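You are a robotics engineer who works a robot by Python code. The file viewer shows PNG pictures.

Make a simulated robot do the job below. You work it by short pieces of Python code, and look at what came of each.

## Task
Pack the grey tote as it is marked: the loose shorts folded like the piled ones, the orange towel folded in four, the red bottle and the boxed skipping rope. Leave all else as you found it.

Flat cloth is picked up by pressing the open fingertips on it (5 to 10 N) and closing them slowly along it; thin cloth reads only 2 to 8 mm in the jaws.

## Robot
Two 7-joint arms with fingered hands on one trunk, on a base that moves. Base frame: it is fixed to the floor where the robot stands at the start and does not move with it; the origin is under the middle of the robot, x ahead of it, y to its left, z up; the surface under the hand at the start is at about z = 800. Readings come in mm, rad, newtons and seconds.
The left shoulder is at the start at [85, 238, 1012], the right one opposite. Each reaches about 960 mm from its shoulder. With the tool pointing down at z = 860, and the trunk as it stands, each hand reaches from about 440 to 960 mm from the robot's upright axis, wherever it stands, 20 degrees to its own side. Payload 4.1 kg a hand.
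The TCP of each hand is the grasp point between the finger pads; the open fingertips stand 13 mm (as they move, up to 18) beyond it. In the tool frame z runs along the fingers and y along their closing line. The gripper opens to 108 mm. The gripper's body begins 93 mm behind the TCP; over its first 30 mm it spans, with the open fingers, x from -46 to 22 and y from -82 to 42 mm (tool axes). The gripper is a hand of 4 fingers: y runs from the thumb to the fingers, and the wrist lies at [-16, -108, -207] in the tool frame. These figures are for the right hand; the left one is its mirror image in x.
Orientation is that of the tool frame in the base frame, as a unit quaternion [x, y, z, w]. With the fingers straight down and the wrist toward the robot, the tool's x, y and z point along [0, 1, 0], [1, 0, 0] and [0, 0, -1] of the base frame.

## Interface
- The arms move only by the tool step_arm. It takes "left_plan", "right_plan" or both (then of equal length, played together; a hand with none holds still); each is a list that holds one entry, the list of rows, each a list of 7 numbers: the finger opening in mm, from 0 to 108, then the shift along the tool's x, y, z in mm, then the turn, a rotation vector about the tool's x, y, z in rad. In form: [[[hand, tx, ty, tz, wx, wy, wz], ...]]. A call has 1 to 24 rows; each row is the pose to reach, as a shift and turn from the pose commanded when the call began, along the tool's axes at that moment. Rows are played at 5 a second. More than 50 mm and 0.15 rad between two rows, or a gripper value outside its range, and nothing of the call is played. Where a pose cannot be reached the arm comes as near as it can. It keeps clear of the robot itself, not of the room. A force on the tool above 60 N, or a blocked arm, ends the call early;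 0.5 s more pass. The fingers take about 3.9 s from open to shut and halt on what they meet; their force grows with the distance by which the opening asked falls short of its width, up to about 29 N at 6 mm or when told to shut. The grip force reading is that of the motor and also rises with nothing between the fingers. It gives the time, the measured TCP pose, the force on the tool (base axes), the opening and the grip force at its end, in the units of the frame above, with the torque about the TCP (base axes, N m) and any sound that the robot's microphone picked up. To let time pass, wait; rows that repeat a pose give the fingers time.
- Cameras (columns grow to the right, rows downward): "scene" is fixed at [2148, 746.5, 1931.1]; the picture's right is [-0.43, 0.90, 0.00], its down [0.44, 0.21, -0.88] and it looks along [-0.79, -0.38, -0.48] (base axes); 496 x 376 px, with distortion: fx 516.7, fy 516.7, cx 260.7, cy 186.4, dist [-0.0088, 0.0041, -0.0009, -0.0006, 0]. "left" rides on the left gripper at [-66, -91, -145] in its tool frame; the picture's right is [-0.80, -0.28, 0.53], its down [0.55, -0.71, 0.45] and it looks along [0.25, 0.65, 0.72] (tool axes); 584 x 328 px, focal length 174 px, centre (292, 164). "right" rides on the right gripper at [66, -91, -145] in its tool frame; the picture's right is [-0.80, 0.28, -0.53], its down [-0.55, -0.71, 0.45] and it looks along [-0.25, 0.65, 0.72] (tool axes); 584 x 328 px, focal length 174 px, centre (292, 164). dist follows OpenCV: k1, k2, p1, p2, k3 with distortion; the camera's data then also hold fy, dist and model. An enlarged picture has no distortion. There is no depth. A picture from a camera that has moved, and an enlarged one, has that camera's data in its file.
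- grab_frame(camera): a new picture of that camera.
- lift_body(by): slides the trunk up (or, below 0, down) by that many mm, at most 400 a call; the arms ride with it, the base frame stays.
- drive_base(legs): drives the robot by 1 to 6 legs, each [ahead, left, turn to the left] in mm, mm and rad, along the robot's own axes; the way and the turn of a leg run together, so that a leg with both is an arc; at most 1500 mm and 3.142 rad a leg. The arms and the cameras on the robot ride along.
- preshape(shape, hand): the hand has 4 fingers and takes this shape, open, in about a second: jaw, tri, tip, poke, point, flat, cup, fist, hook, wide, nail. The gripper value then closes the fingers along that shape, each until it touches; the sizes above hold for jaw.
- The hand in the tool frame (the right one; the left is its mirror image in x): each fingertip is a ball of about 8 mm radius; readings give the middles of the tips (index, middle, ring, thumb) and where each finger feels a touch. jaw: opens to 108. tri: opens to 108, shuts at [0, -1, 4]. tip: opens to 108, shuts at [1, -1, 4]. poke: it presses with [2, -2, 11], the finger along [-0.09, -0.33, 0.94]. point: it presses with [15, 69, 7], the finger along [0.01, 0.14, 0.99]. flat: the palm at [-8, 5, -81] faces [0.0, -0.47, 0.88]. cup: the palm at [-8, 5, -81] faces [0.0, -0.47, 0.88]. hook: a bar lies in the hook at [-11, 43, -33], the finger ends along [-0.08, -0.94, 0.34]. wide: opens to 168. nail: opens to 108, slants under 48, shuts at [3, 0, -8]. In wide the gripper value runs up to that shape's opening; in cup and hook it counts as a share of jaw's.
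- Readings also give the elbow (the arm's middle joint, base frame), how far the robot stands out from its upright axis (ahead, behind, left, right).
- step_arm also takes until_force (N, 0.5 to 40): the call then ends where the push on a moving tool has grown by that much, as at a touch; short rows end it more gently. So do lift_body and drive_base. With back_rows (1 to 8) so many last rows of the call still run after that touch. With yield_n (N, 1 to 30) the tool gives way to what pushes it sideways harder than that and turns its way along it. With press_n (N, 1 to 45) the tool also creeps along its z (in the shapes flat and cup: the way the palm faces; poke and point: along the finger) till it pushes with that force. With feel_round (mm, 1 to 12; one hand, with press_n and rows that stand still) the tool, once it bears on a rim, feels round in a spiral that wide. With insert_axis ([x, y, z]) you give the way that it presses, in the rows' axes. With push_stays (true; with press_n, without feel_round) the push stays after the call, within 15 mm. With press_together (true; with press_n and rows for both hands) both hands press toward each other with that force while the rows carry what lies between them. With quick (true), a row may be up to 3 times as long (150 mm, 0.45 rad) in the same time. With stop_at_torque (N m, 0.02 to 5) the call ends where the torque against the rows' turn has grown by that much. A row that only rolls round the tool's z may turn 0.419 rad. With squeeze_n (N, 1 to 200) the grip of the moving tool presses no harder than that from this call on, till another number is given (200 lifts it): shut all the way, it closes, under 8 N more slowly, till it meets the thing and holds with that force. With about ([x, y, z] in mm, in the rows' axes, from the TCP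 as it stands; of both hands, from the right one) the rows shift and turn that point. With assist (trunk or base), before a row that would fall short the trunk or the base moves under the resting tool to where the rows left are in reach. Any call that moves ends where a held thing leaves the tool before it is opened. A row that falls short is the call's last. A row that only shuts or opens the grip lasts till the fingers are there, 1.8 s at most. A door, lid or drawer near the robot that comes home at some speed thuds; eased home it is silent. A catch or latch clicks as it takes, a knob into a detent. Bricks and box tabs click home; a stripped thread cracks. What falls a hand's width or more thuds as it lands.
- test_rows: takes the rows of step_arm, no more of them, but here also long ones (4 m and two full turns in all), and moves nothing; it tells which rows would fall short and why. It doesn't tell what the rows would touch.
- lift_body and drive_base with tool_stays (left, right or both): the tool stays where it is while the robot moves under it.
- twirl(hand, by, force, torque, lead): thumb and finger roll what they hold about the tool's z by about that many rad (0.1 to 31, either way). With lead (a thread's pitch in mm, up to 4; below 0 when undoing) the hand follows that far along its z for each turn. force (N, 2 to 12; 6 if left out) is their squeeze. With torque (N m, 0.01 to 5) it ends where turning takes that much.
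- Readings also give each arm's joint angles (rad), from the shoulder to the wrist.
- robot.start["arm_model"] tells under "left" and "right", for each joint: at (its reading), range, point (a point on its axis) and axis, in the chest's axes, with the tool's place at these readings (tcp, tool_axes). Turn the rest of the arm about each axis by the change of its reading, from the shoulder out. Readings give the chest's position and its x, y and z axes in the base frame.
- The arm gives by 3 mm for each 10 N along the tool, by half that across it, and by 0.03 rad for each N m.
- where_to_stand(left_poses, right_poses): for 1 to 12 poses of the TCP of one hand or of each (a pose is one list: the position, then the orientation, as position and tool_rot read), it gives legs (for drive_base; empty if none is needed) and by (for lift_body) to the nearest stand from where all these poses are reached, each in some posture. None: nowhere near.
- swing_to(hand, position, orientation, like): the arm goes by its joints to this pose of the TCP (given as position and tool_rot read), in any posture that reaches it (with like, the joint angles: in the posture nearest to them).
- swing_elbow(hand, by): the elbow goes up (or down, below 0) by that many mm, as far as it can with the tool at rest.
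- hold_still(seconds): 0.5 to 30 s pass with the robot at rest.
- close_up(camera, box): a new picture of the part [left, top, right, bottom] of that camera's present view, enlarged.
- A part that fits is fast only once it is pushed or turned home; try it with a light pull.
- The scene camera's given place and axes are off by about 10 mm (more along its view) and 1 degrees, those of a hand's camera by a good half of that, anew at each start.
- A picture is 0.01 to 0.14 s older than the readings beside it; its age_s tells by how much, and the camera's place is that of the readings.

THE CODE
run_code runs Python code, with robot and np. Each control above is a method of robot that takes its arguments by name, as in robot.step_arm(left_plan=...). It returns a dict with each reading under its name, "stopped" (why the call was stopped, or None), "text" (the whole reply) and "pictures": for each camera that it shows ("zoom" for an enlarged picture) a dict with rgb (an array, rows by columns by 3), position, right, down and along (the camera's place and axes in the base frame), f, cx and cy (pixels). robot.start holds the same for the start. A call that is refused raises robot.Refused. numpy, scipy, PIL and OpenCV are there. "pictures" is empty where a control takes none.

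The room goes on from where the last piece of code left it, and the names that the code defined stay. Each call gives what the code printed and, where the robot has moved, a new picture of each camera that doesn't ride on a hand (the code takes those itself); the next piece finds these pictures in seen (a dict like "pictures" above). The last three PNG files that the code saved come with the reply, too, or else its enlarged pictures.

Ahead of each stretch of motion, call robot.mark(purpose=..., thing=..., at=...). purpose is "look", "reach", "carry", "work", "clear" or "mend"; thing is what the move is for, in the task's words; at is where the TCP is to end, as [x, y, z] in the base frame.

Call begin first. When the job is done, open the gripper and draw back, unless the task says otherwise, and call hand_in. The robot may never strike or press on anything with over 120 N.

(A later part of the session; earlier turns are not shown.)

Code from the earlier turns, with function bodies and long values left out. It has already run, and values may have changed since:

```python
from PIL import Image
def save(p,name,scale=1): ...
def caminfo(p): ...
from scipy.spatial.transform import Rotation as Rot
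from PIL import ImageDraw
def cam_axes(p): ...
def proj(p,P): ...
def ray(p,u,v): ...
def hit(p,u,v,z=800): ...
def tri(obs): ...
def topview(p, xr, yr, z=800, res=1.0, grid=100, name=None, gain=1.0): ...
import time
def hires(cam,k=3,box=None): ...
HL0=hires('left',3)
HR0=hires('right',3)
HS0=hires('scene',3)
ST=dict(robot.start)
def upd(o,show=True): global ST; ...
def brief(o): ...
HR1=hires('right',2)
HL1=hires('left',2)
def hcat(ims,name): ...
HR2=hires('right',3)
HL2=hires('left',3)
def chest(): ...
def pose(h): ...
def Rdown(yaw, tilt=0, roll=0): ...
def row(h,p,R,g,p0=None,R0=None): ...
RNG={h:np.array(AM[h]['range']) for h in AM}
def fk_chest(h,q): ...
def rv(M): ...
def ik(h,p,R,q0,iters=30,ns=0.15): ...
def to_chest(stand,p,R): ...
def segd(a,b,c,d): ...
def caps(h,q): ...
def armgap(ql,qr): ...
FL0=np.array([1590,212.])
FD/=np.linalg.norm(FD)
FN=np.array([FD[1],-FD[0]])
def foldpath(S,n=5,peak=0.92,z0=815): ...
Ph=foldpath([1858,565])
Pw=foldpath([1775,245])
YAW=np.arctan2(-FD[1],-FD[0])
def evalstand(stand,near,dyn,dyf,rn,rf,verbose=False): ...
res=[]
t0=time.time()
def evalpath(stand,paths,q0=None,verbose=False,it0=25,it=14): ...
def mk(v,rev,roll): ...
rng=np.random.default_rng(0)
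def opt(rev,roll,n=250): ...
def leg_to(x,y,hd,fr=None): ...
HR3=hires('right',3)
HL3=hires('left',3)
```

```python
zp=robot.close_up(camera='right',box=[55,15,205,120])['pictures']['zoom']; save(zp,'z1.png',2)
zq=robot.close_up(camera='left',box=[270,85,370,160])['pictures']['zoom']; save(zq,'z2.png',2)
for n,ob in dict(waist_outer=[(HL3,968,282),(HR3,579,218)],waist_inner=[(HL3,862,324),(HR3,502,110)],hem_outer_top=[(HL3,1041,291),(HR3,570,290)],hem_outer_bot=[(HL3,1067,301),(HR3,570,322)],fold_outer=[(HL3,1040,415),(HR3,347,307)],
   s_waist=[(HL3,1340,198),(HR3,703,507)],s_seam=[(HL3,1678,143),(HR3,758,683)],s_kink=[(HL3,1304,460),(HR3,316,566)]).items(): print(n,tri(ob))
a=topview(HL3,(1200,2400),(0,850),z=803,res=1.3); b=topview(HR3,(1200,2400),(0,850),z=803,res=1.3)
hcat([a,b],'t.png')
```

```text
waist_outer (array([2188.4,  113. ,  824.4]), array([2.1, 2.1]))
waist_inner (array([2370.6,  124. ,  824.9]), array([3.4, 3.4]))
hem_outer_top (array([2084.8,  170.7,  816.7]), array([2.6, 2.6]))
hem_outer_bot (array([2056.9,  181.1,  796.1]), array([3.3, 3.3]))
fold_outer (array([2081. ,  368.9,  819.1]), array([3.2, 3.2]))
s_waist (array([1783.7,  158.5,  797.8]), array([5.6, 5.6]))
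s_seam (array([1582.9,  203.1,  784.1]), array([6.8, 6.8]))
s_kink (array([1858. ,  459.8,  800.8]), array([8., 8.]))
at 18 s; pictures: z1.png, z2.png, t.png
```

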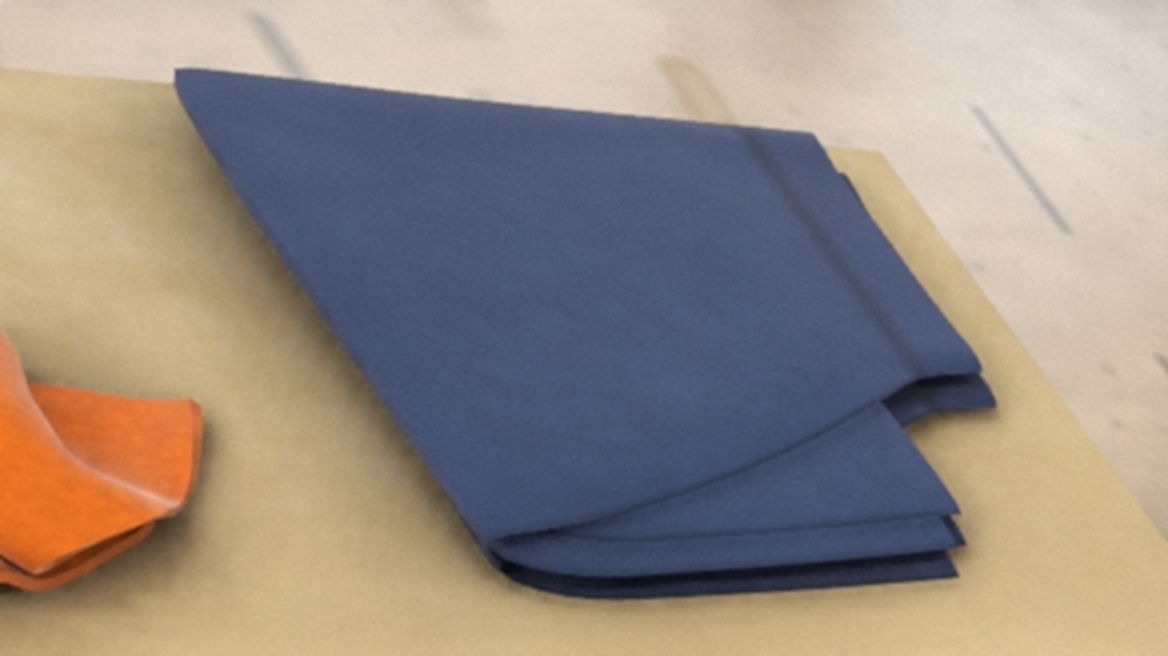

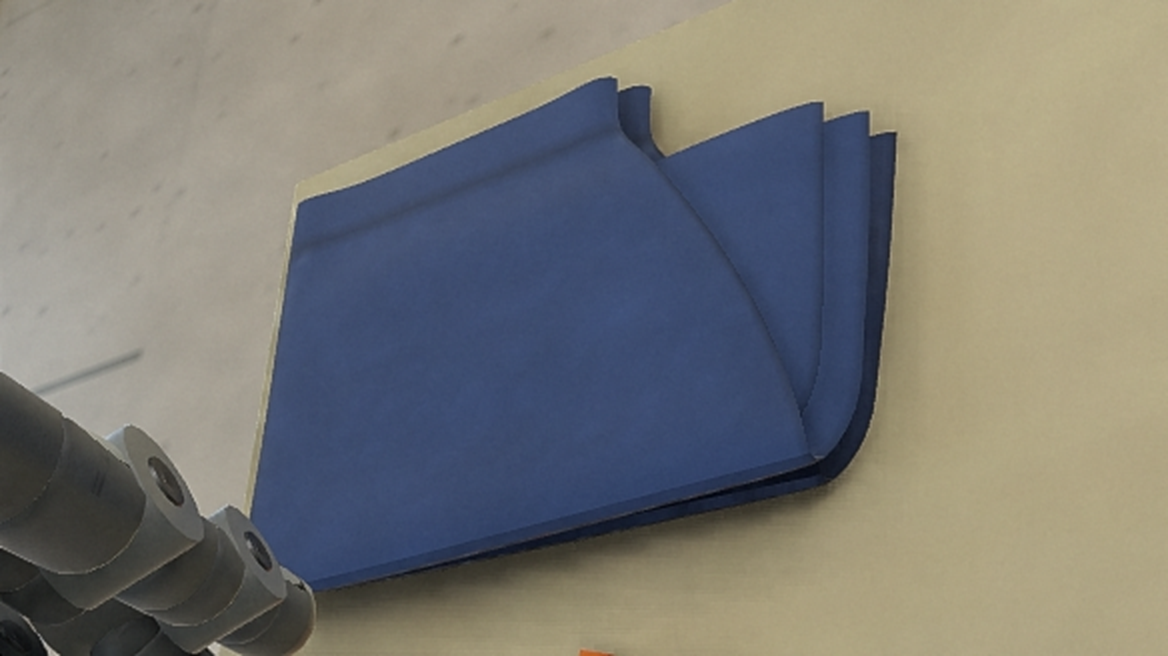

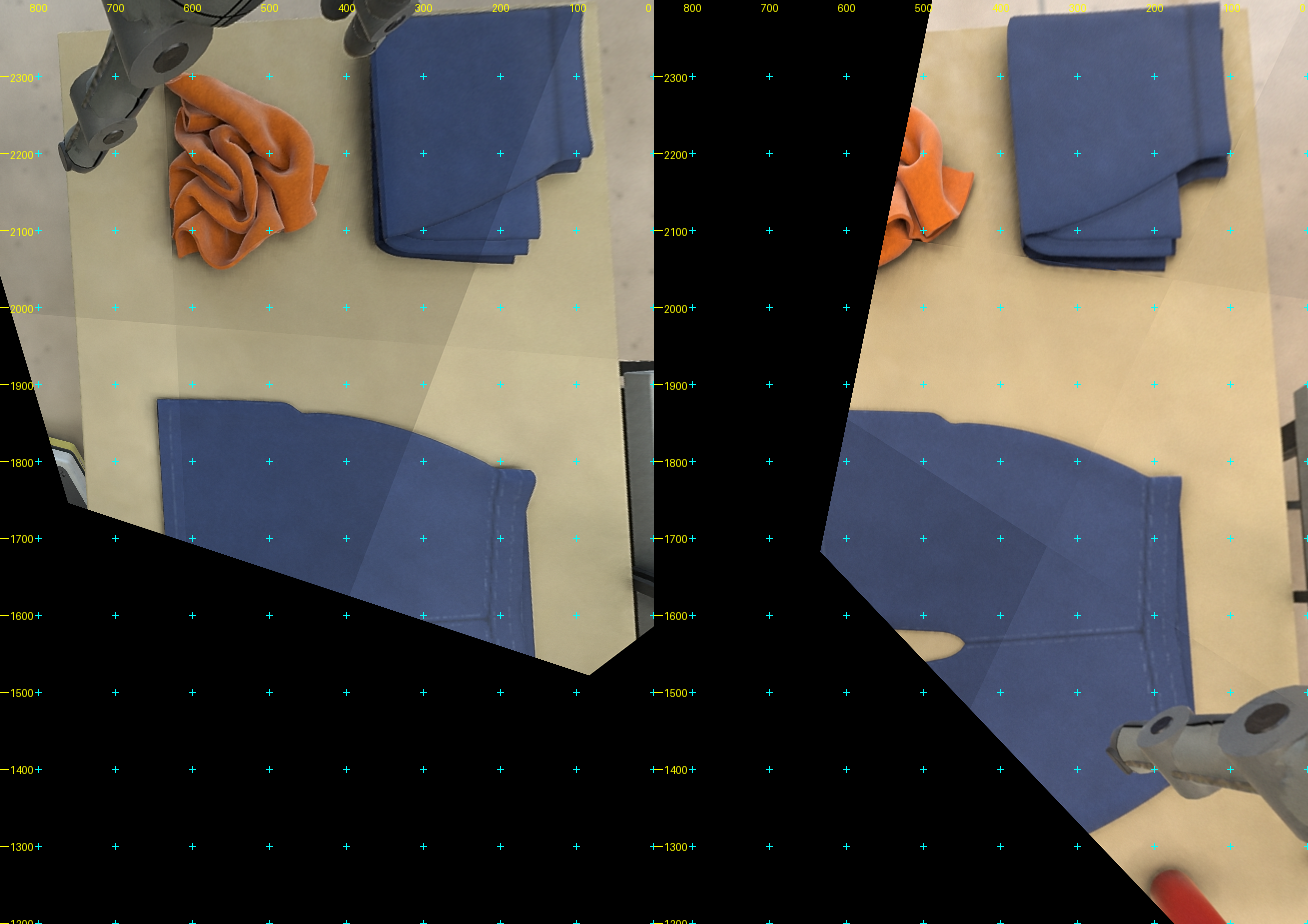

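```python
from scipy.optimize import least_squares
for P,h in ((HL0,'left'),(HL1,'left'),(HL2,'left'),(HL3,'left'),(HR0,'right'),(HR1,'right'),(HR2,'right'),(HR3,'right'),(HS0,'scene')): P['cam']=h
def mark_img(P,pts,box,name=None,sc=3):
    I=Image.fromarray(P['rgb']).crop(box).resize(((box[2]-box[0])*sc,(box[3]-box[1])*sc),Image.LANCZOS); d=ImageDraw.Draw(I)
    for u,v in pts:
        u=(u-box[0])*sc; v=(v-box[1])*sc; d.line([(u-6,v),(u+6,v)],fill=(255,0,0)); d.line([(u,v-6),(u,v+6)],fill=(255,0,0))
    if name: I.save(name)
    return I
ims=[]
for P,h,bx in((HL3,'left',(740,400,980,840)),(HR3,'right',(770,400,1010,880))):
    p,R=pose(h); tips=p+R.apply(np.array(ST[h+'_fingertips'])); uv=proj(P,tips); print(h,np.round(uv))
    Q=dict(P); Q['rgb']=np.clip(P['rgb']*1.6,0,255).astype(np.uint8)
    ims.append(mark_img(Q,uv,bx,sc=2))
hcat(ims,'t.png')
```

```text
left [[854. 469.]
 [819. 492.]
 [781. 512.]
 [916. 799.]]
right [[900. 466.]
 [934. 489.]
 [971. 507.]
 [836. 799.]]
at 18 s; pictures: t.png
```

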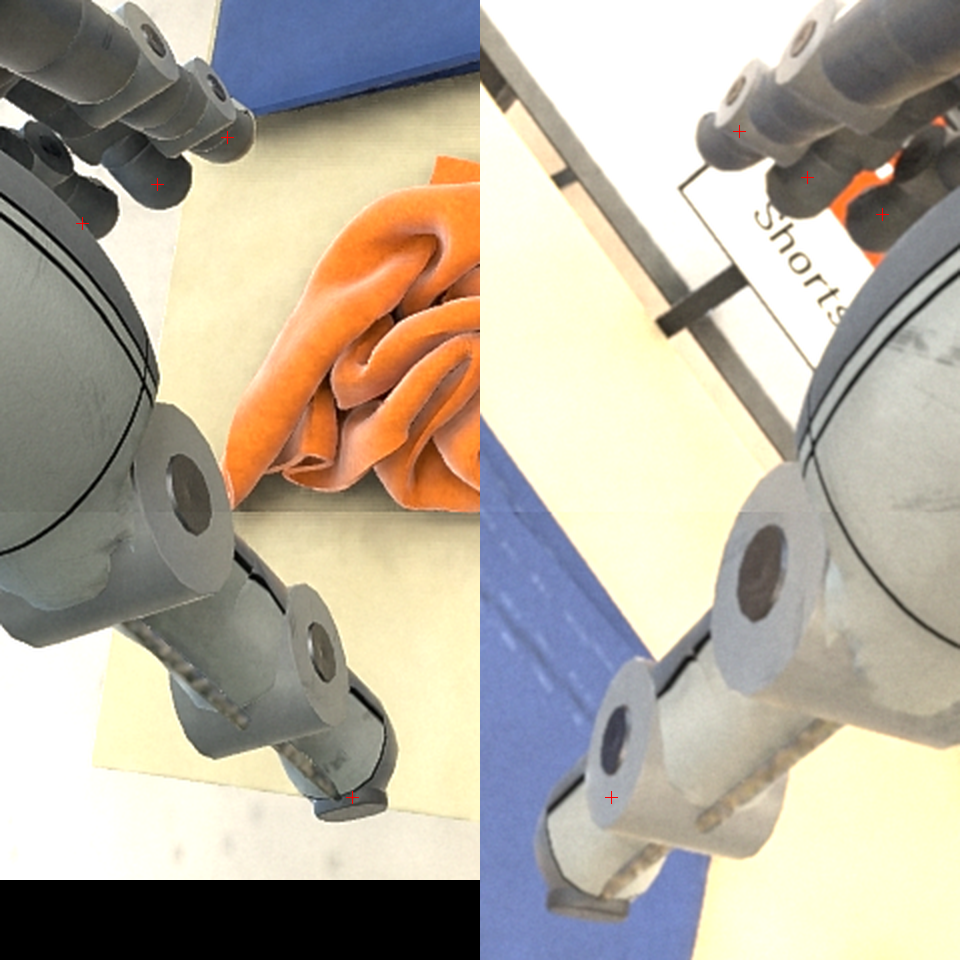

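```python
def corr(P,x):
    A=cam_axes(P); 
    U,_,Vt=np.linalg.svd(A); A=U@Vt
    Q=dict(P); Q['position']=np.array(P['position'])+x[:3]@A
    A2=Rot.from_rotvec(x[3:6]).as_matrix().T@A
    Q['right'],Q['down'],Q['along']=A2; return Q
OBS={
 'seam':([(HL2,1233,117),(HR2,647,349),(HL3,1678,143),(HR3,758,683)],804),
 'crotch':([(HL2,1521,226),(HR2,414,566),(HR3,519,884)],803),
 'notch':([(HL2,1012,255),(HR2,440,178),(HL3,1345,234),(HR3,668,519)],None),
 'hem':([(HL2,1198,812),(HL3,1326,697),(HL0,665,208),(HR1,619,70)],803),
 'kink':([(HL2,1057,492),(HL3,1304,460),(HR3,316,566)],803),
 'p1':([(HL3,968,282),(HR3,579,218)],None),'p2':([(HL3,862,324),(HR3,502,110)],None),'p3':([(HL3,1041,291),(HR3,570,290)],None),'p4':([(HL3,1067,301),(HR3,570,322)],None),
 'roll':([(HL0,1166,120),(HR0,555,264),(HR1,794,460),(HS0,765,748)],None),
 'div':([(HL0,1003,280),(HS0,918,757)],None),
 'pdiv':([(HL0,654,668),(HR1,387,377),(HS0,1286,790)],None),
 'pT':([(HR1,489,419),(HS0,1202,772)],None),
 'pT2':([(HR1,527,333),(HS0,1184,824)],None),
 'pT3':([(HR1,418,597),(HS0,1218,713)],None),
 'tc1':([(HS0,797,624),(HR0,298,915)],800),
 'tc2':([(HL3,786,782),(HR1,617,18)],800),
 'box1':([(HL0,1441,128),(HS0,868,630),(HR0,117,359)],None),
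 'box2':([(HL0,1441,281),(HS0,857,615),(HR0,113,261)],None),
}
names=list(OBS); X0=np.array([tri(OBS[n][0])[0] for n in names])
tipsW={h:pose(h)[0]+pose(h)[1].apply(np.array(ST[h+'_fingertips'])) for h in('left','right')}
TIPOBS={'left':[(851,465),(817,487),(781,503),(915,780)],'right':[(894,470),(930,492),(969,509),(826,828)]}
PO={h:pose(h) for h in('left','right')}
HF=[((915,803),(824,852),[7,-64,8]),((900,725),(838,770),[0,-62,-22]),((834,647),(910,686),[0,-56,-52]),((846,441),(899,447),[-16,60,-18]),((813,418),(936,414),[-16,55,-45])]
def resid(v,full=False):
    cx={'left':v[0:6],'right':v[6:12],'scene':v[12:18]}; X=v[18:18+3*len(names)].reshape(-1,3); F=v[18+3*len(names):].reshape(-1,3); r=[]; lab=[]
    for i,n in enumerate(names):
        for P,u,w in OBS[n][0]:
            r+=list((proj(corr(P,cx[P['cam']]),X[i][None])[0]-[u,w])/2.5); lab+=[n]*2
        if OBS[n][1]: r.append((X[i][2]-OBS[n][1])/4); lab.append(n+'z')
    for h,P in(('left',HL3),('right',HR3)):
        Q=corr(P,cx[h]); d=(proj(Q,tipsW[h])-np.array(TIPOBS[h]))/np.array([3,3,4,8])[:,None]; r+=list(d.ravel()); lab+=['tip'+h]*8
        for k,(a,b,g) in enumerate(HF):
            pt=F[k]*([1,1,1] if h=='left' else [-1,1,1]); r+=list((proj(Q,(PO[h][0]+PO[h][1].apply(pt))[None])[0]-(a if h=='left' else b))/3); lab+=['hf']*2
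    for k,(a,b,g) in enumerate(HF): r+=list((F[k]-g)/8); lab+=['hfp']*3
    for h,s1,s2 in(('left',5,0.009),('right',5,0.009),('scene',12,0.015)): r+=list(cx[h][:3]/s1)+list(cx[h][3:]/s2); lab+=['prior']*6
    return (np.array(r),lab) if full else np.array(r)
v0=np.r_[np.zeros(18),X0.ravel(),np.array([g for a,b,g in HF],float).ravel()]
sol=least_squares(resid,v0,loss='soft_l1',x_scale=np.r_[[5,5,5,.01,.01,.01]*3,np.full(len(v0)-18,5.)])
v=sol.x; CX={'left':v[0:6],'right':v[6:12],'scene':v[12:18]}
for h in CX: print(h,np.round(CX[h][:3],1),np.round(np.degrees(CX[h][3:]),2))
PTS=dict(zip(names,v[18:18+3*len(names)].reshape(-1,3)))
r_,lab=resid(v,True)
for n in names: print(n,np.round(PTS[n],1),np.round([x for x,l_ in zip(r_,lab) if l_==n],1))
print(np.round([x for x,l_ in zip(r_,lab) if l_.startswith(('tip','hf'))],1))
```

```text
left [-0.7  2.6 -7.9] [ 0.17  0.44 -0.38]
right [ 2.5 -2.   7.5] [-0.04 -0.05  0.53]
scene [1.  5.9 3.9] [-0.41 -1.01 -0.6 ]
seam [1584.   211.7  802.6] [-0.9 -0.7  0.2 -0.   0.6  1.1 -0.2 -0.4]
crotch [1568.6  440.3  798.6] [-0.  -0.2 -0.1 -0.2 -0.1  0.1]
notch [1782.3  200.5  801.8] [ 0.2  0.3 -0.4  0.2 -0.1 -0.5  0.4 -0.1]
hem [1873.2  648.7  803.7] [-0.  -0.1 -0.   0.1 -0.1  0.2  0.2  0.3]
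kink [1855.1  456.7  803.4] [ 0.2 -0.4 -0.   1.   0.1 -0.5]
p1 [2185.8  106.   825.1] [-0.2 -0.1 -0.1  0.2]
p2 [2374.1  112.6  820.9] [ 0.  0.  0. -0.]
p3 [2080.4  165.9  819.5] [-0.2 -0.2 -0.1  0.2]
p4 [2052.1  177.   799.8] [-0.1 -0.1 -0.   0.1]
roll [855.6  77.4 855.8] [ 0.4 -0.1  0.4 -0.4 -0.3  0.3  1.2  0.4]
div [804.7 244.1 866.1] [ 0.1 -0.2  0.3  0.2]
pdiv [676.3 627.2 864.9] [-0.  -0.  -0.2 -0.1 -0.3  0. ]
pT [685.  537.4 864.8] [-0. -0. -0. -0.]
pT2 [786.1 542.3 865.7] [0. 0. 0. 0.]
pT3 [557.5 526.1 862.1] [-0. -0. -0. -0.]
tc1 [511.6 -55.8 799.3] [-0.3 -0.1 -0.1 -0. ]
tc2 [2351.8  778.5  799.8] [0.  0.1 0.3 0. ]
box1 [641.6  93.4 917.7] [ 0.2  0.7 -3.9 -3.9  0.1 -0.4]
box2 [643.8  94.4 924.1] [ -1.4 -66.3   0.5   0.7  -0.3  32. ]
[ 0.3 -0.   0.3  0.2  0.2  0.7 -0.5 -0.5 -0.3  0.2 -0.1  0.2  0.3  0.1
  0.1  0.6 -0.1 -0.8  0.3 -0.3 -0.   0.2  0.1  0.5  0.2 -0.6 -0.3 -0.2
 -0.1 -0.1  0.3 -0.   0.2 -0.7 -0.   0.6  0.4 -0.3 -0.3 -0.7  0.9 -0.
 -1.3  1.6 -0.1 -0.1 -0.5  0.6 -0.1 -0.5  0.9]
at 18 s; pictures: none, as the robot has not moved
```

```python
del OBS['box2']; OBS['box1']=([(HL0,1441,128),(HR0,117,359)],None); del OBS['box1']
names=list(OBS); X0=np.array([PTS[n] for n in names])
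v0=np.r_[v[:18],X0.ravel(),v[-15:]]
sol=least_squares(resid,v0,loss='soft_l1',x_scale=np.r_[[5,5,5,.01,.01,.01]*3,np.full(len(v0)-18,5.)])
v=sol.x; CX={'left':v[0:6].copy(),'right':v[6:12].copy(),'scene':v[12:18].copy()}
for h in CX: print(h,np.round(CX[h][:3],1),np.round(np.degrees(CX[h][3:]),2))
PTS=dict(zip(names,v[18:18+3*len(names)].reshape(-1,3))); print({n:np.round(p).tolist() for n,p in PTS.items()})
def fix(P,cam=None):
    Q=corr(P,CX[cam or P['cam']]); Q['cam']=cam or P['cam']; return Q
def shot(cam,k=2,box=None):
    if k==1: return fix(robot.grab_frame(camera=cam)['pictures'][cam],cam)
    return fix(hires(cam,k,box),cam)
cL0,cL1,cL2,cL3,cR0,cR1,cR2,cR3,cS0=[fix(P) for P in (HL0,HL1,HL2,HL3,HR0,HR1,HR2,HR3,HS0)]
a=topview(cR2,(1150,1950),(50,750),z=802,res=1,grid=50); b=topview(cL2,(1150,1950),(50,750),z=802,res=1,grid=50)
hcat([a,b],'t.png')
a=topview(cS0,(480,1300),(0,750),z=800,res=1,grid=50); b=topview(cS0,(480,1300),(0,750),z=880,res=1,grid=50)
hcat([a,b],'t2.png')
for n,(u,w) in dict(waist_mx=(860,437),notch_mx=(848,462),side1=(858,600),side2=(830,860),side3=(806,980),legin=(95,982)).items(): print(n,np.round(hit(cR2,u,w,802)))
print('hem inner -x',hit(cR1,597,113,802),'hem inner +x',hit(cR1,602,101,802),'hem outer +x',hit(cR1,619,70,802))
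```

```text
left [-0.4  2.7 -8.4] [ 0.19  0.4  -0.32]
right [ 2.5 -2.2  7.1] [-0.1  -0.06  0.59]
scene [0.7 4.9 6.5] [-0.45 -0.97 -0.54]
{'seam': [1584.0, 212.0, 803.0], 'crotch': [1569.0, 441.0, 799.0], 'notch': [1782.0, 201.0, 802.0], 'hem': [1873.0, 649.0, 804.0], 'kink': [1855.0, 457.0, 804.0], 'p1': [2186.0, 106.0, 825.0], 'p2': [2374.0, 112.0, 821.0], 'p3': [2080.0, 166.0, 820.0], 'p4': [2052.0, 177.0, 800.0], 'roll': [855.0, 77.0, 856.0], 'div': [804.0, 244.0, 866.0], 'pdiv': [676.0, 628.0, 865.0], 'pT': [685.0, 538.0, 865.0], 'pT2': [786.0, 542.0, 866.0], 'pT3': [557.0, 526.0, 861.0], 'tc1': [511.0, -55.0, 799.0], 'tc2': [2353.0, 778.0, 800.0]}
waist_mx [1390.  134.  802.]
notch_mx [1387.  172.  802.]
side1 [1319.  292.  802.]
side2 [1262.  463.  802.]
side3 [1251.  520.  802.]
legin [1526.  610.  802.]
hem inner -x [1514.64698448  625.8212824   802.        ] hem inner +x [1595.11909836  633.8516103   802.        ] hem outer +x [1880.15215936  650.48729113  802.        ]
at 18 s; pictures: t.png, t2.png
```

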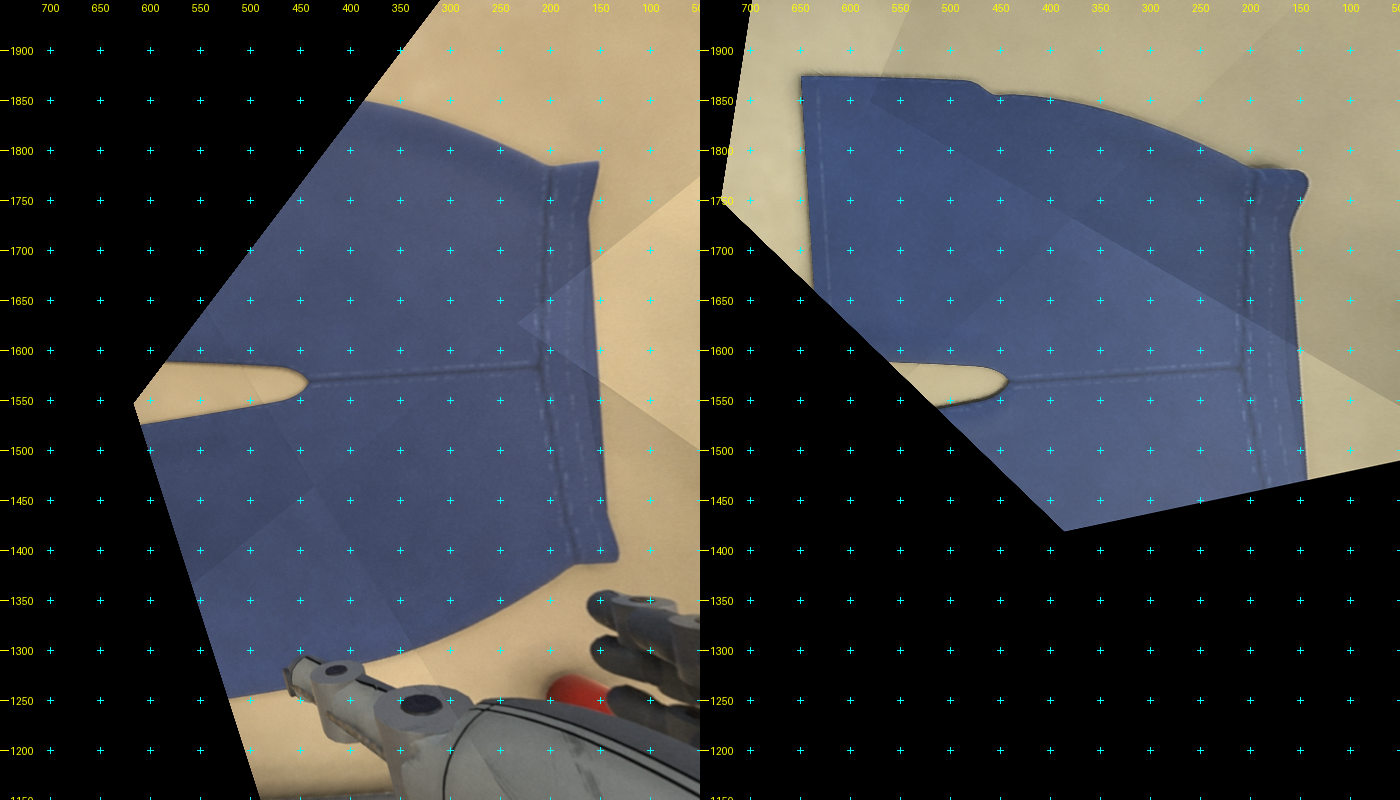

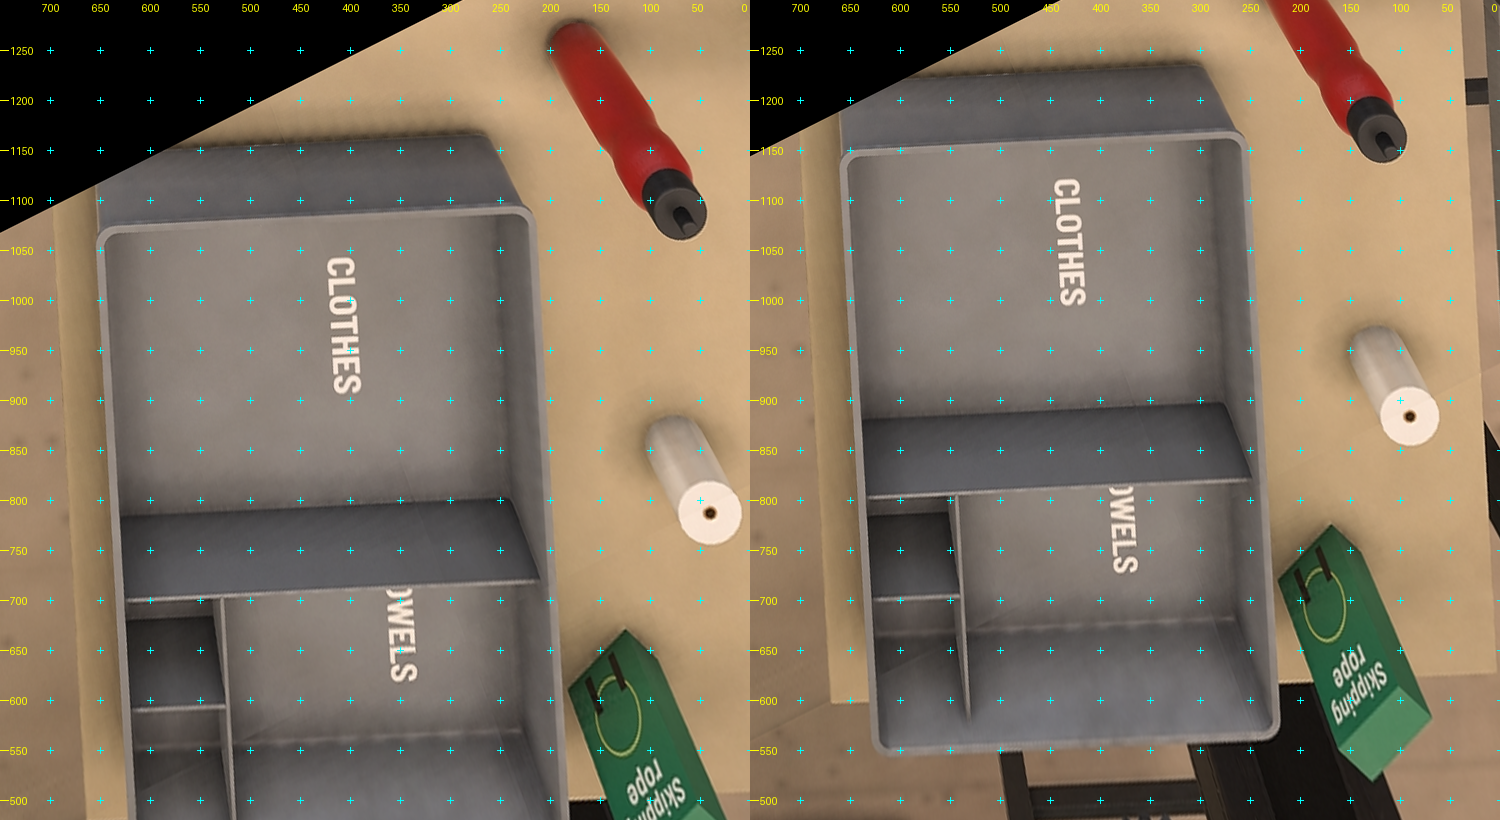

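```python
FL0=np.array([1584,212.]); FD=np.array([-15,229.]); FD/=np.linalg.norm(FD); FN=np.array([FD[1],-FD[0]]); YAW=np.arctan2(-FD[1],-FD[0]); print(YAW)
def W(n,d): return FL0+n*FN+d*FD       # shorts frame -> base
def Sf(p): return np.array([(np.array(p[:2])-FL0)@FN,(np.array(p[:2])-FL0)@FD])
for n,p in dict(hem=(1873,649),wp=(1784,155),wm=(1390,134),notch=(1387,172),s1=(1319,292),s2=(1262,463),s3=(1251,520),hin=(1592,634)).items(): print(n,np.round(Sf(p)))
stA=(1421,975.7,-1.047,1181)
def fold1(shift,roll,dl,dr,verbose=False,stB=None):
    nh,dh=-290,345; nw,dw=-182,-5
    def pp(n,d,u,hf): return np.r_[W(n*u if abs(u)==1 else u,d),815+hf*abs(n)]
    A={'left':[(np.r_[W(nh,dh+30),815],Rdown(YAW+dl)),(np.r_[W(nh,dh),815],Rdown(YAW+dl)),(np.r_[W(-190,dh),990],Rdown(YAW+dl,0,-roll*.2)),(np.r_[W(-shift/2,dh),1085],Rdown(YAW+dl,0,-roll*.4))],
       'right':[(np.r_[W(nw,dw-30),815],Rdown(YAW+dr)),(np.r_[W(nw,dw),815],Rdown(YAW+dr)),(np.r_[W(-135,dw),900],Rdown(YAW+dr,0,-roll*.2)),(np.r_[W(-shift/2,dw),970],Rdown(YAW+dr,0,-roll*.4))]}
    B={'left':[(np.r_[W(shift/2,dh),1085],Rdown(YAW+dl,0,-roll*.4)),(np.r_[W(190,dh),990],Rdown(YAW+dl,0,-roll*.7)),(np.r_[W(-nh,dh),825],Rdown(YAW+dl,0,-roll)),(np.r_[W(-nh+40,dh+30),900],Rdown(YAW+dl,0,-roll))],
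       'right':[(np.r_[W(shift/2,dw),970],Rdown(YAW+dr,0,-roll*.4)),(np.r_[W(135,dw),900],Rdown(YAW+dr,0,-roll*.7)),(np.r_[W(-nw,dw),825],Rdown(YAW+dr,0,-roll)),(np.r_[W(-nw+40,dw-30),900],Rdown(YAW+dr,0,-roll))]}
    sB=(stA[0]+shift*FN[0],stA[1]+shift*FN[1],stA[2],stA[3])
    return np.round(evalpath(stA,A,verbose=verbose),2),np.round(evalpath(sB,B,verbose=verbose),2)
for shift in (0,160):
  for roll in (0.4,0.7):
    for dl,dr in((0,0),(0,0.25),(-0.2,0.25)): print(shift,roll,dl,dr,fold1(shift,roll,dl,dr))
fold1(160,0.7,0,0.2,True)
```

```text
-1.5053875827894094
hem [317. 417.]
wp [196. -70.]
wm [-199.  -65.]
notch [-199.  -27.]
s1 [-259.   97.]
s2 [-305.  272.]
s3 [-312.  329.]
hin [ 36. 421.]
0 0.4 0 0 (array([ 0.06, 52.77,  0.  ]), array([ -0.22, 157.04,  65.03]))
0 0.4 0 0.25 (array([ 0.06, 55.98,  0.  ]), array([ -0.18, 163.88,  26.99]))
0 0.4 -0.2 0.25 (array([ 0.08, 65.35,  0.  ]), array([ -0.18, 163.65,  26.99]))
0 0.7 0 0 (array([4.00e-02, 5.45e+01, 0.00e+00]), array([ -0.22, 137.85,  99.27]))
0 0.7 0 0.25 (array([4.000e-02, 5.598e+01, 0.000e+00]), array([-1.4000e-01,  1.5021e+02,  6.3080e+01]))
0 0.7 -0.2 0.25 (array([ 0.08, 65.35,  0.  ]), array([-1.400e-01,  1.460e+02,  6.308e+01]))
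160 0.4 0 0 (array([ 0.06, 52.77,  0.  ]), array([4.0000e-02, 1.4588e+02, 0.0000e+00]))
160 0.4 0 0.25 (array([ 0.06, 55.98,  0.  ]), array([4.0000e-02, 1.5544e+02, 0.0000e+00]))
160 0.4 -0.2 0.25 (array([ 0.12, 65.35,  0.  ]), array([7.0000e-02, 1.6147e+02, 0.0000e+00]))
160 0.7 0 0 (array([ 0.06, 54.5 ,  0.  ]), array([-1.0000e-02,  1.4639e+02,  0.0000e+00]))
160 0.7 0 0.25 (array([ 0.06, 55.98,  0.  ]), array([4.0000e-02, 1.5323e+02, 0.0000e+00]))
160 0.7 -0.2 0.25 (array([ 0.12, 65.35,  0.  ]), array([1.0000e-01, 1.5067e+02, 0.0000e+00]))
0 [ 1.46 -0.34 -1.74  1.74  0.65 -1.57  2.06] [ 0.99  1.21 -1.22  1.4  -2.14  0.81 -2.22] 55 0.0
1 [ 1.48 -0.33 -1.73  1.67  0.67 -1.5   2.01] [ 1.03  1.26 -1.31  1.53 -2.19  0.82 -2.08] 65 0.0
2 [ 1.7   0.1  -1.45  2.17  0.86 -1.52  2.07] [ 1.29  1.2  -1.39  1.57 -2.15  1.09 -2.07] 65 0.0
3 [ 1.64  0.5  -1.24  2.4   1.   -1.42  1.94] [ 1.53  1.07 -1.51  1.5  -2.08  1.28 -2.1 ] 153 0.0
0 [ 1.58  0.47 -1.19  2.4   0.99 -1.49  1.9 ] [ 1.51  1.07 -1.48  1.5  -2.1   1.3  -2.11] 153 0.0
1 [ 1.12  0.78 -1.21  2.47  0.71 -1.16  1.67] [ 1.57  0.76 -1.71  1.28 -2.13  1.33 -2.04] 159 0.0
2 [ 0.72  0.96 -1.27  2.17  0.64 -0.53  1.33] [ 1.52  0.42 -1.87  0.91 -2.12  1.35 -2.1 ] 176 0.0
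3 [ 0.84  1.19 -1.29  2.33  0.79 -0.48  1.35] [ 1.6   0.36 -1.85  0.69 -2.02  1.34 -2.3 ] 228 0.0
at 18 s; pictures: none, as the robot has not moved
```

```python
from scipy.interpolate import PchipInterpolator, CubicSpline
from scipy.spatial.transform import Slerp
GRIP={'left':108,'right':108}; CMD={}
def cmd_pose(h):
    p,R=pose(h)
    if h in CMD and np.linalg.norm(CMD[h][0]-p)<3 and (CMD[h][1].inv()*R).magnitude()<0.025: return CMD[h]
    return p,R
def dense(wps,step=42,astep=0.12,gstep=None,smooth=True,ease=True):
    # wps: {hand:[(p,R,g),...]} equal lengths; returns {hand:[(p,R,g)]} rows, synchronised
    hs=list(wps); n=len(wps[hs[0]]); K={}
    for h in hs:
        p0,R0=cmd_pose(h); K[h]=[(p0,R0,GRIP[h])]+[(np.array(p,float),R,g) for p,R,g in wps[h]]
    steps=np.broadcast_to(step,(n,))
    T=[0]
    for i in range(n):
        c=max(max(np.linalg.norm(K[h][i+1][0]-K[h][i][0])/steps[i],(K[h][i][1].inv()*K[h][i+1][1]).magnitude()/astep,abs(K[h][i+1][2]-K[h][i][2])/gstep if gstep else 0) for h in hs)
        T.append(T[-1]+max(c,0.3))
    T=np.array(T); N=int(np.ceil(T[-1]+(0.8 if ease else 0)))
    while True:
        if ease and N>=4:
            w=np.ones(N); w[0]=0.65; w[-1]=0.5; ts=np.cumsum(w)/w.sum()*T[-1]
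        else: ts=np.linspace(0,T[-1],N+1)[1:]
        ts=np.minimum(ts,T[-1]); out={}; ok=True
        for h in hs:
            P=np.array([k[0] for k in K[h]])
            Pi=PchipInterpolator(T,P)(ts) if smooth and n>1 else np.stack([np.interp(ts,T,P[:,j]) for j in range(3)],1)
            Ri=Slerp(T,Rot.concatenate([k[1] for k in K[h]]))(ts); gi=np.interp(ts,T,[k[2] for k in K[h]])
            out[h]=[(Pi[i],Ri[i],gi[i]) for i in range(N)]
            if np.linalg.norm(np.diff(np.vstack([P[0],Pi]),axis=0),axis=1).max()>48.5: ok=False
        if ok: return out
        N+=1
def mkplan(D,a,b,ref=None):
    kw={}
    for h in D:
        p0,R0=(ref or {}).get(h) or cmd_pose(h)
        kw[h+'_plan']=[[row(h,p,R,g,p0,R0) for p,R,g in D[h][a:b]]]
    return kw
def test(D,quiet=False):
    N=len(next(iter(D.values()))); idx=np.unique(np.round(np.linspace(0,N-1,min(N,24))).astype(int))
    t=robot.test_rows(**mkplan({h:[D[h][i] for i in idx] for h in D},0,24))
    txt='\n'.join(l_ for l_ in t['text'].split('\n') if 'fingertips' not in l_)
    if not quiet: print('rows',N,':',txt)
    return 'would fall short' not in txt
def play(D,show=True,**kw):
    N=len(next(iter(D.values()))); nc=int(np.ceil(N/24)); b=np.round(np.linspace(0,N,nc+1)).astype(int)
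    for i in range(nc):
        o=robot.step_arm(**mkplan(D,b[i],b[i+1]),**kw); upd(o,show and (i==nc-1 or bool(o['stopped'])))
        for h in D: CMD[h]=D[h][b[i+1]-1][:2]; GRIP[h]=D[h][b[i+1]-1][2]
        if o['stopped'] or 'press_n' in kw or 'yield_n' in kw:
            for h in D: CMD.pop(h,None)
        if o['stopped']: break
    return o
def go(wps,step=42,astep=0.12,check=True,gstep=None,smooth=True,ease=True,**kw):
    D=dense(wps,step,astep,gstep,smooth,ease)
    if check and not test(D,quiet=True): test(D); raise RuntimeError('would fall short')
    return play(D,**kw)
RL=Rdown(YAW-0.1); RR=Rdown(YAW+0.2)
wp={'left':[([1650,590,1040],Rdown(-1.3),80),(np.r_[W(-292,362),880],RL,60),(np.r_[W(-292,362),815],RL,60),(np.r_[W(-290,332),815],RL,0),(np.r_[W(-190,332),990],Rdown(YAW-0.1,0,-0.14),0),(np.r_[W(-80,332),1085],Rdown(YAW-0.1,0,-0.28),0)],
    'right':[([1500,250,1050],Rdown(-1.15),80),(np.r_[W(-186,-12),880],RR,60),(np.r_[W(-186,-12),815],RR,60),(np.r_[W(-192,18),815],RR,0),(np.r_[W(-135,18),900],Rdown(YAW+0.2,0,-0.14),0),(np.r_[W(-80,18),970],Rdown(YAW+0.2,0,-0.28),0)]}
test(dense(wp))
```

```text
rows 35 : left hand would fall short: row 5, 6, 7, 8, 9, 10, 11, 12, 13, 14, 15, 16, 17, 18, 19 (row 5: joint 4, 6 at its end (1 is at the shoulder); short by 61.0 mm and 0.035 rad; another posture of the arm reaches the last pose; with assist the robot looks for a place from which the rows are in reach)
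at 18 s; pictures: scene
```

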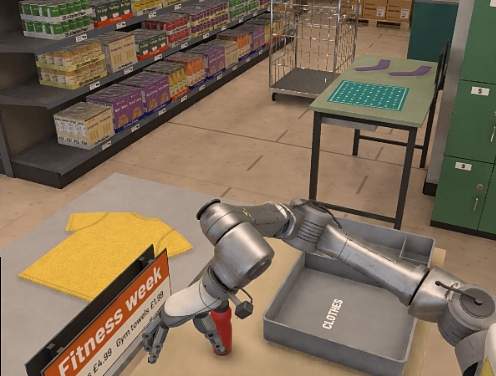

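```python
def stand_now():
    x,y,hd=ST['robot x, y, heading']; return (x,y,hd,ST['chest position'][2])
wp['left'][0]=([1770,490,930],Rdown(-1.35),80)
D=dense(wp); test(D)
evalpath(stand_now(),{h:[d[:2] for d in D[h][::2]] for h in D},verbose=True,it0=12,it=12)
```

```text
rows 39 : left hand would fall short: row 15, 16, 17, 18, 19 (row 15: the arm would meet the robot's body; short by 25.0 mm and 0.017 rad; another posture of the arm reaches the last pose; with assist the robot looks for a place from which the rows are in reach)
0 [ 0.81  1.42 -0.33  2.23  1.3  -1.55  0.92] [ 1.63  1.07 -1.02  1.6  -1.8   1.53 -2.26] 350 0.0
1 [ 0.9   1.31 -0.58  2.26  1.15 -1.48  1.01] [ 1.63  1.14 -1.13  1.64 -1.78  1.42 -2.25] 349 0.0
2 [ 0.96  1.18 -0.78  2.24  0.99 -1.44  1.08] [ 1.62  1.2  -1.21  1.66 -1.78  1.34 -2.25] 349 0.0
3 [ 1.    1.05 -0.93  2.21  0.87 -1.42  1.14] [ 1.59  1.24 -1.27  1.68 -1.79  1.26 -2.24] 341 0.0
4 [ 1.04  0.93 -1.06  2.18  0.77 -1.4   1.19] [ 1.57  1.28 -1.33  1.68 -1.81  1.19 -2.23] 312 0.0
5 [ 1.07  0.83 -1.16  2.17  0.7  -1.4   1.26] [ 1.54  1.3  -1.37  1.69 -1.83  1.12 -2.23] 285 0.0
6 [ 1.12  0.73 -1.25  2.2   0.64 -1.44  1.36] [ 1.52  1.33 -1.41  1.68 -1.85  1.07 -2.22] 258 0.0
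7 [ 1.2   0.59 -1.37  2.23  0.61 -1.52  1.52] [ 1.49  1.35 -1.45  1.67 -1.86  1.02 -2.22] 231 0.0
8 [ 1.34  0.41 -1.51  2.21  0.63 -1.56  1.72] [ 1.47  1.37 -1.47  1.65 -1.87  0.97 -2.22] 214 0.0
9 [ 1.5   0.2  -1.59  2.15  0.69 -1.56  1.91] [ 1.44  1.38 -1.5   1.63 -1.88  0.92 -2.22] 149 0.0
10 [ 1.62 -0.   -1.62  2.04  0.77 -1.53  2.02] [ 1.41  1.39 -1.52  1.61 -1.9   0.88 -2.21] 82 0.0
11 [ 1.72 -0.16 -1.63  1.93  0.82 -1.48  2.07] [ 1.37  1.38 -1.54  1.59 -1.93  0.84 -2.19] 39 0.0
12 [ 1.79 -0.25 -1.65  1.85  0.85 -1.41  2.1 ] [ 1.33  1.36 -1.56  1.57 -1.98  0.8  -2.13] 25 0.0
13 [ 1.66 -0.3  -1.73  1.78  0.75 -1.41  2.06] [ 1.25  1.29 -1.58  1.52 -2.09  0.73 -2.03] 55 0.0
14 [ 1.52 -0.29 -1.74  1.67  0.67 -1.38  1.95] [ 1.21  1.3  -1.58  1.63 -2.22  0.76 -1.9 ] 85 0.0
15 [ 1.57 -0.16 -1.67  1.84  0.69 -1.4   1.97] [ 1.27  1.28 -1.58  1.65 -2.21  0.86 -1.91] 67 0.0
16 [ 1.65  0.01 -1.54  2.04  0.78 -1.42  1.96] [ 1.36  1.25 -1.58  1.66 -2.16  0.98 -1.93] 61 0.0
17 [ 1.7   0.19 -1.44  2.18  0.87 -1.4   1.94] [ 1.45  1.21 -1.59  1.65 -2.12  1.08 -1.96] 93 0.0
18 [ 1.69  0.38 -1.35  2.29  0.94 -1.34  1.89] [ 1.54  1.14 -1.62  1.62 -2.08  1.19 -1.98] 119 0.0
19 [ 1.66  0.54 -1.27  2.35  1.02 -1.29  1.81] [ 1.62  1.08 -1.64  1.58 -2.04  1.26 -2.  ] 121 0.0
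at 18 s; pictures: scene
```

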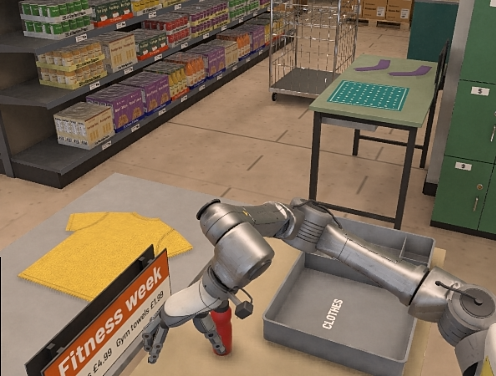

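```python
def xf(stF,stT,p,R):
    # pose as seen from stand stF -> same relative pose at stand stT
    Rz=Rot.from_euler('z',stT[2]-stF[2]); return Rz.apply(np.array(p,float)-[stF[0],stF[1],stF[3]])+[stT[0],stT[1],stT[3]], Rz*R
def vtest(segs,quiet=False):
    # segs: list of (stand,{hand:[(p,R,g)]}); tested as one path relative to the robot
    now=stand_now(); wps={}
    for st,w in segs:
        for h in w: wps.setdefault(h,[]).extend([xf(st,now,p,R)+(g,) for p,R,g in w[h]])
    return test(dense(wps),quiet)
def f1(shift,roll,dl,dr):
    RL=lambda f:Rdown(YAW+dl,0,-roll*f); RR=lambda f:Rdown(YAW+dr,0,-roll*f); hw=np.sqrt(192**2-(shift/2)**2)
    A={'left':[([1650,490,930],Rdown(-1.35),80),(np.r_[W(-292,362),880],RL(0),60),(np.r_[W(-292,362),815],RL(0),60),(np.r_[W(-290,332),815],RL(0),0),(np.r_[W(-215,332),970],RL(.2),0),(np.r_[W(-shift/2,332),1070],RL(.4),0)],
       'right':[([1450,250,1050],Rdown(-1.15),80),(np.r_[W(-186,-12),880],RR(0),60),(np.r_[W(-186,-12),815],RR(0),60),(np.r_[W(-192,18),815],RR(0),0),(np.r_[W(-155,18),900],RR(.2),0),(np.r_[W(-shift/2,18),805+hw],RR(.4),0)]}
    B={'left':[(np.r_[W(200,332),970],RL(.7),0),(np.r_[W(290,332),825],RL(1),0),(np.r_[W(330,362),900],RL(1),50)],
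       'right':[(np.r_[W(150,18),900],RR(.7),0),(np.r_[W(192,18),825],RR(1),0),(np.r_[W(232,-12),900],RR(1),50)]}
    return A,B
for xa,ya,hd,shift in((1330,975,-1.047,200),(1280,975,-1.047,240),(1300,960,-1.0,240),(1300,990,-1.15,240)):
    sA=(xa,ya,hd,1181); sB=(xa+shift*FN[0],ya+shift*FN[1],hd,1181); A_,B_=f1(shift,0.65,-0.1,0.2)
    print(sA,shift,np.round(evalpath(sA,{h:[a[:2] for a in A_[h]] for h in A_}),2),np.round(evalpath(sB,{h:[a[:2] for a in B_[h]] for h in B_}),2))
    vtest([(sA,A_),(sB,B_)])
```

```text
(1330, 975, -1.047, 1181) 200 [ 0.12 67.86  0.  ] [7.0000e-02 1.2483e+02 0.0000e+00]
rows 46 : every row is in reach
(1280, 975, -1.047, 1181) 240 [ 0.11 99.38  0.  ] [-2.0000e-02  1.2483e+02  0.0000e+00]
rows 44 : every row is in reach
(1300, 960, -1.0, 1181) 240 [ 0.1  76.05  0.  ] [  0.15 124.82   0.  ]
rows 45 : every row is in reach
(1300, 990, -1.15, 1181) 240 [8.000e-02 9.928e+01 0.000e+00] [ -0.22 123.36  10.17]
rows 44 : right hand would fall short: row 24 (row 24: joint 5 at its end (1 is at the shoulder); short by 11.0 mm and 0.0 rad; another posture of the arm reaches the last pose; with assist the robot looks for a place from which the rows are in reach)
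at 18 s; pictures: scene
```

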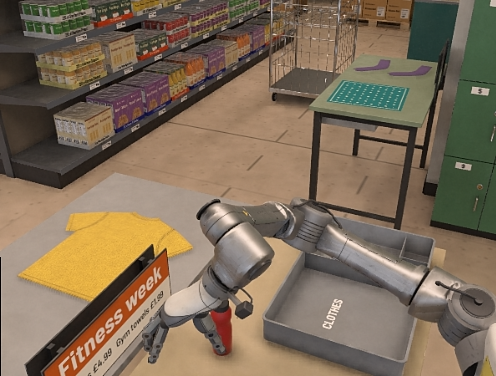

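```python
robot.mark(purpose='reach',thing='loose shorts',at=[1269,554,815])
o=upd(robot.drive_base(legs=[leg_to(1320,970,-1.03)]),False)
RL=Rdown(YAW-0.1); RR=Rdown(YAW+0.2)
o=go({'left':[([1650,490,930],Rdown(-1.35),80),(np.r_[W(-292,362),870],RL,60)],'right':[([1450,250,1020],Rdown(-1.15),80),(np.r_[W(-186,-12),870],RR,60)]},step=46)
L=shot('left',2); R_=shot('right',2)
def tips(h): p,R=pose(h); return p+R.apply(np.array(ST[h+'_fingertips']))
def overlay(I,pts,xr,yr,res,col=(255,0,0)):
    d=ImageDraw.Draw(I)
    for p in pts:
        u=(yr[1]-p[1])/res; v=(xr[1]-p[0])/res; r=8/res; d.ellipse([u-r,v-r,u+r,v+r],outline=col)
    return I
print(np.round(tips('left')),np.round(tips('right')))
a=overlay(topview(L,(1100,1450),(400,720),z=802,res=0.5,grid=50),tips('left'),(1100,1450),(400,720),0.5)
b=overlay(topview(R_,(1250,1600),(50,370),z=802,res=0.5,grid=50),tips('right'),(1250,1600),(50,370),0.5)
hcat([a,b],'t.png'); save(L,'hl.png'); save(R_,'hr.png')
```

```text
t 25.5 stopped None | base [1319.1, 969.1, -1.027] chest [1320.0, 961.6, 1181.2]
  left [1267.2, 553.3, 869.9] [1.0, -0.015, 0.003, 0.001] F [1.7, -0.9, -0.8] open 59.6 gf 0.1 elb [1622.0, 669.0, 1028.0]
  right [1396.9, 188.5, 871.4] [0.991, 0.132, 0.002, -0.001] F [1.7, 1.0, -0.6] open 59.6 gf 0.0 elb [1043.9, 409.0, 1132.0]
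  ## left joints allow a turn about the tool's z of: [2.793, -0.524] / right joints allow a turn about the tool's z of: [2.269, -0.524]
[[1258.  517.  866.]
 [1276.  515.  866.]
 [1293.  515.  871.]
 [1272.  591.  866.]] [[1417.  154.  867.]
 [1397.  149.  868.]
 [1380.  143.  871.]
 [1383.  223.  869.]]
at 26 s; pictures: scene, t.png, hl.png, hr.png
```

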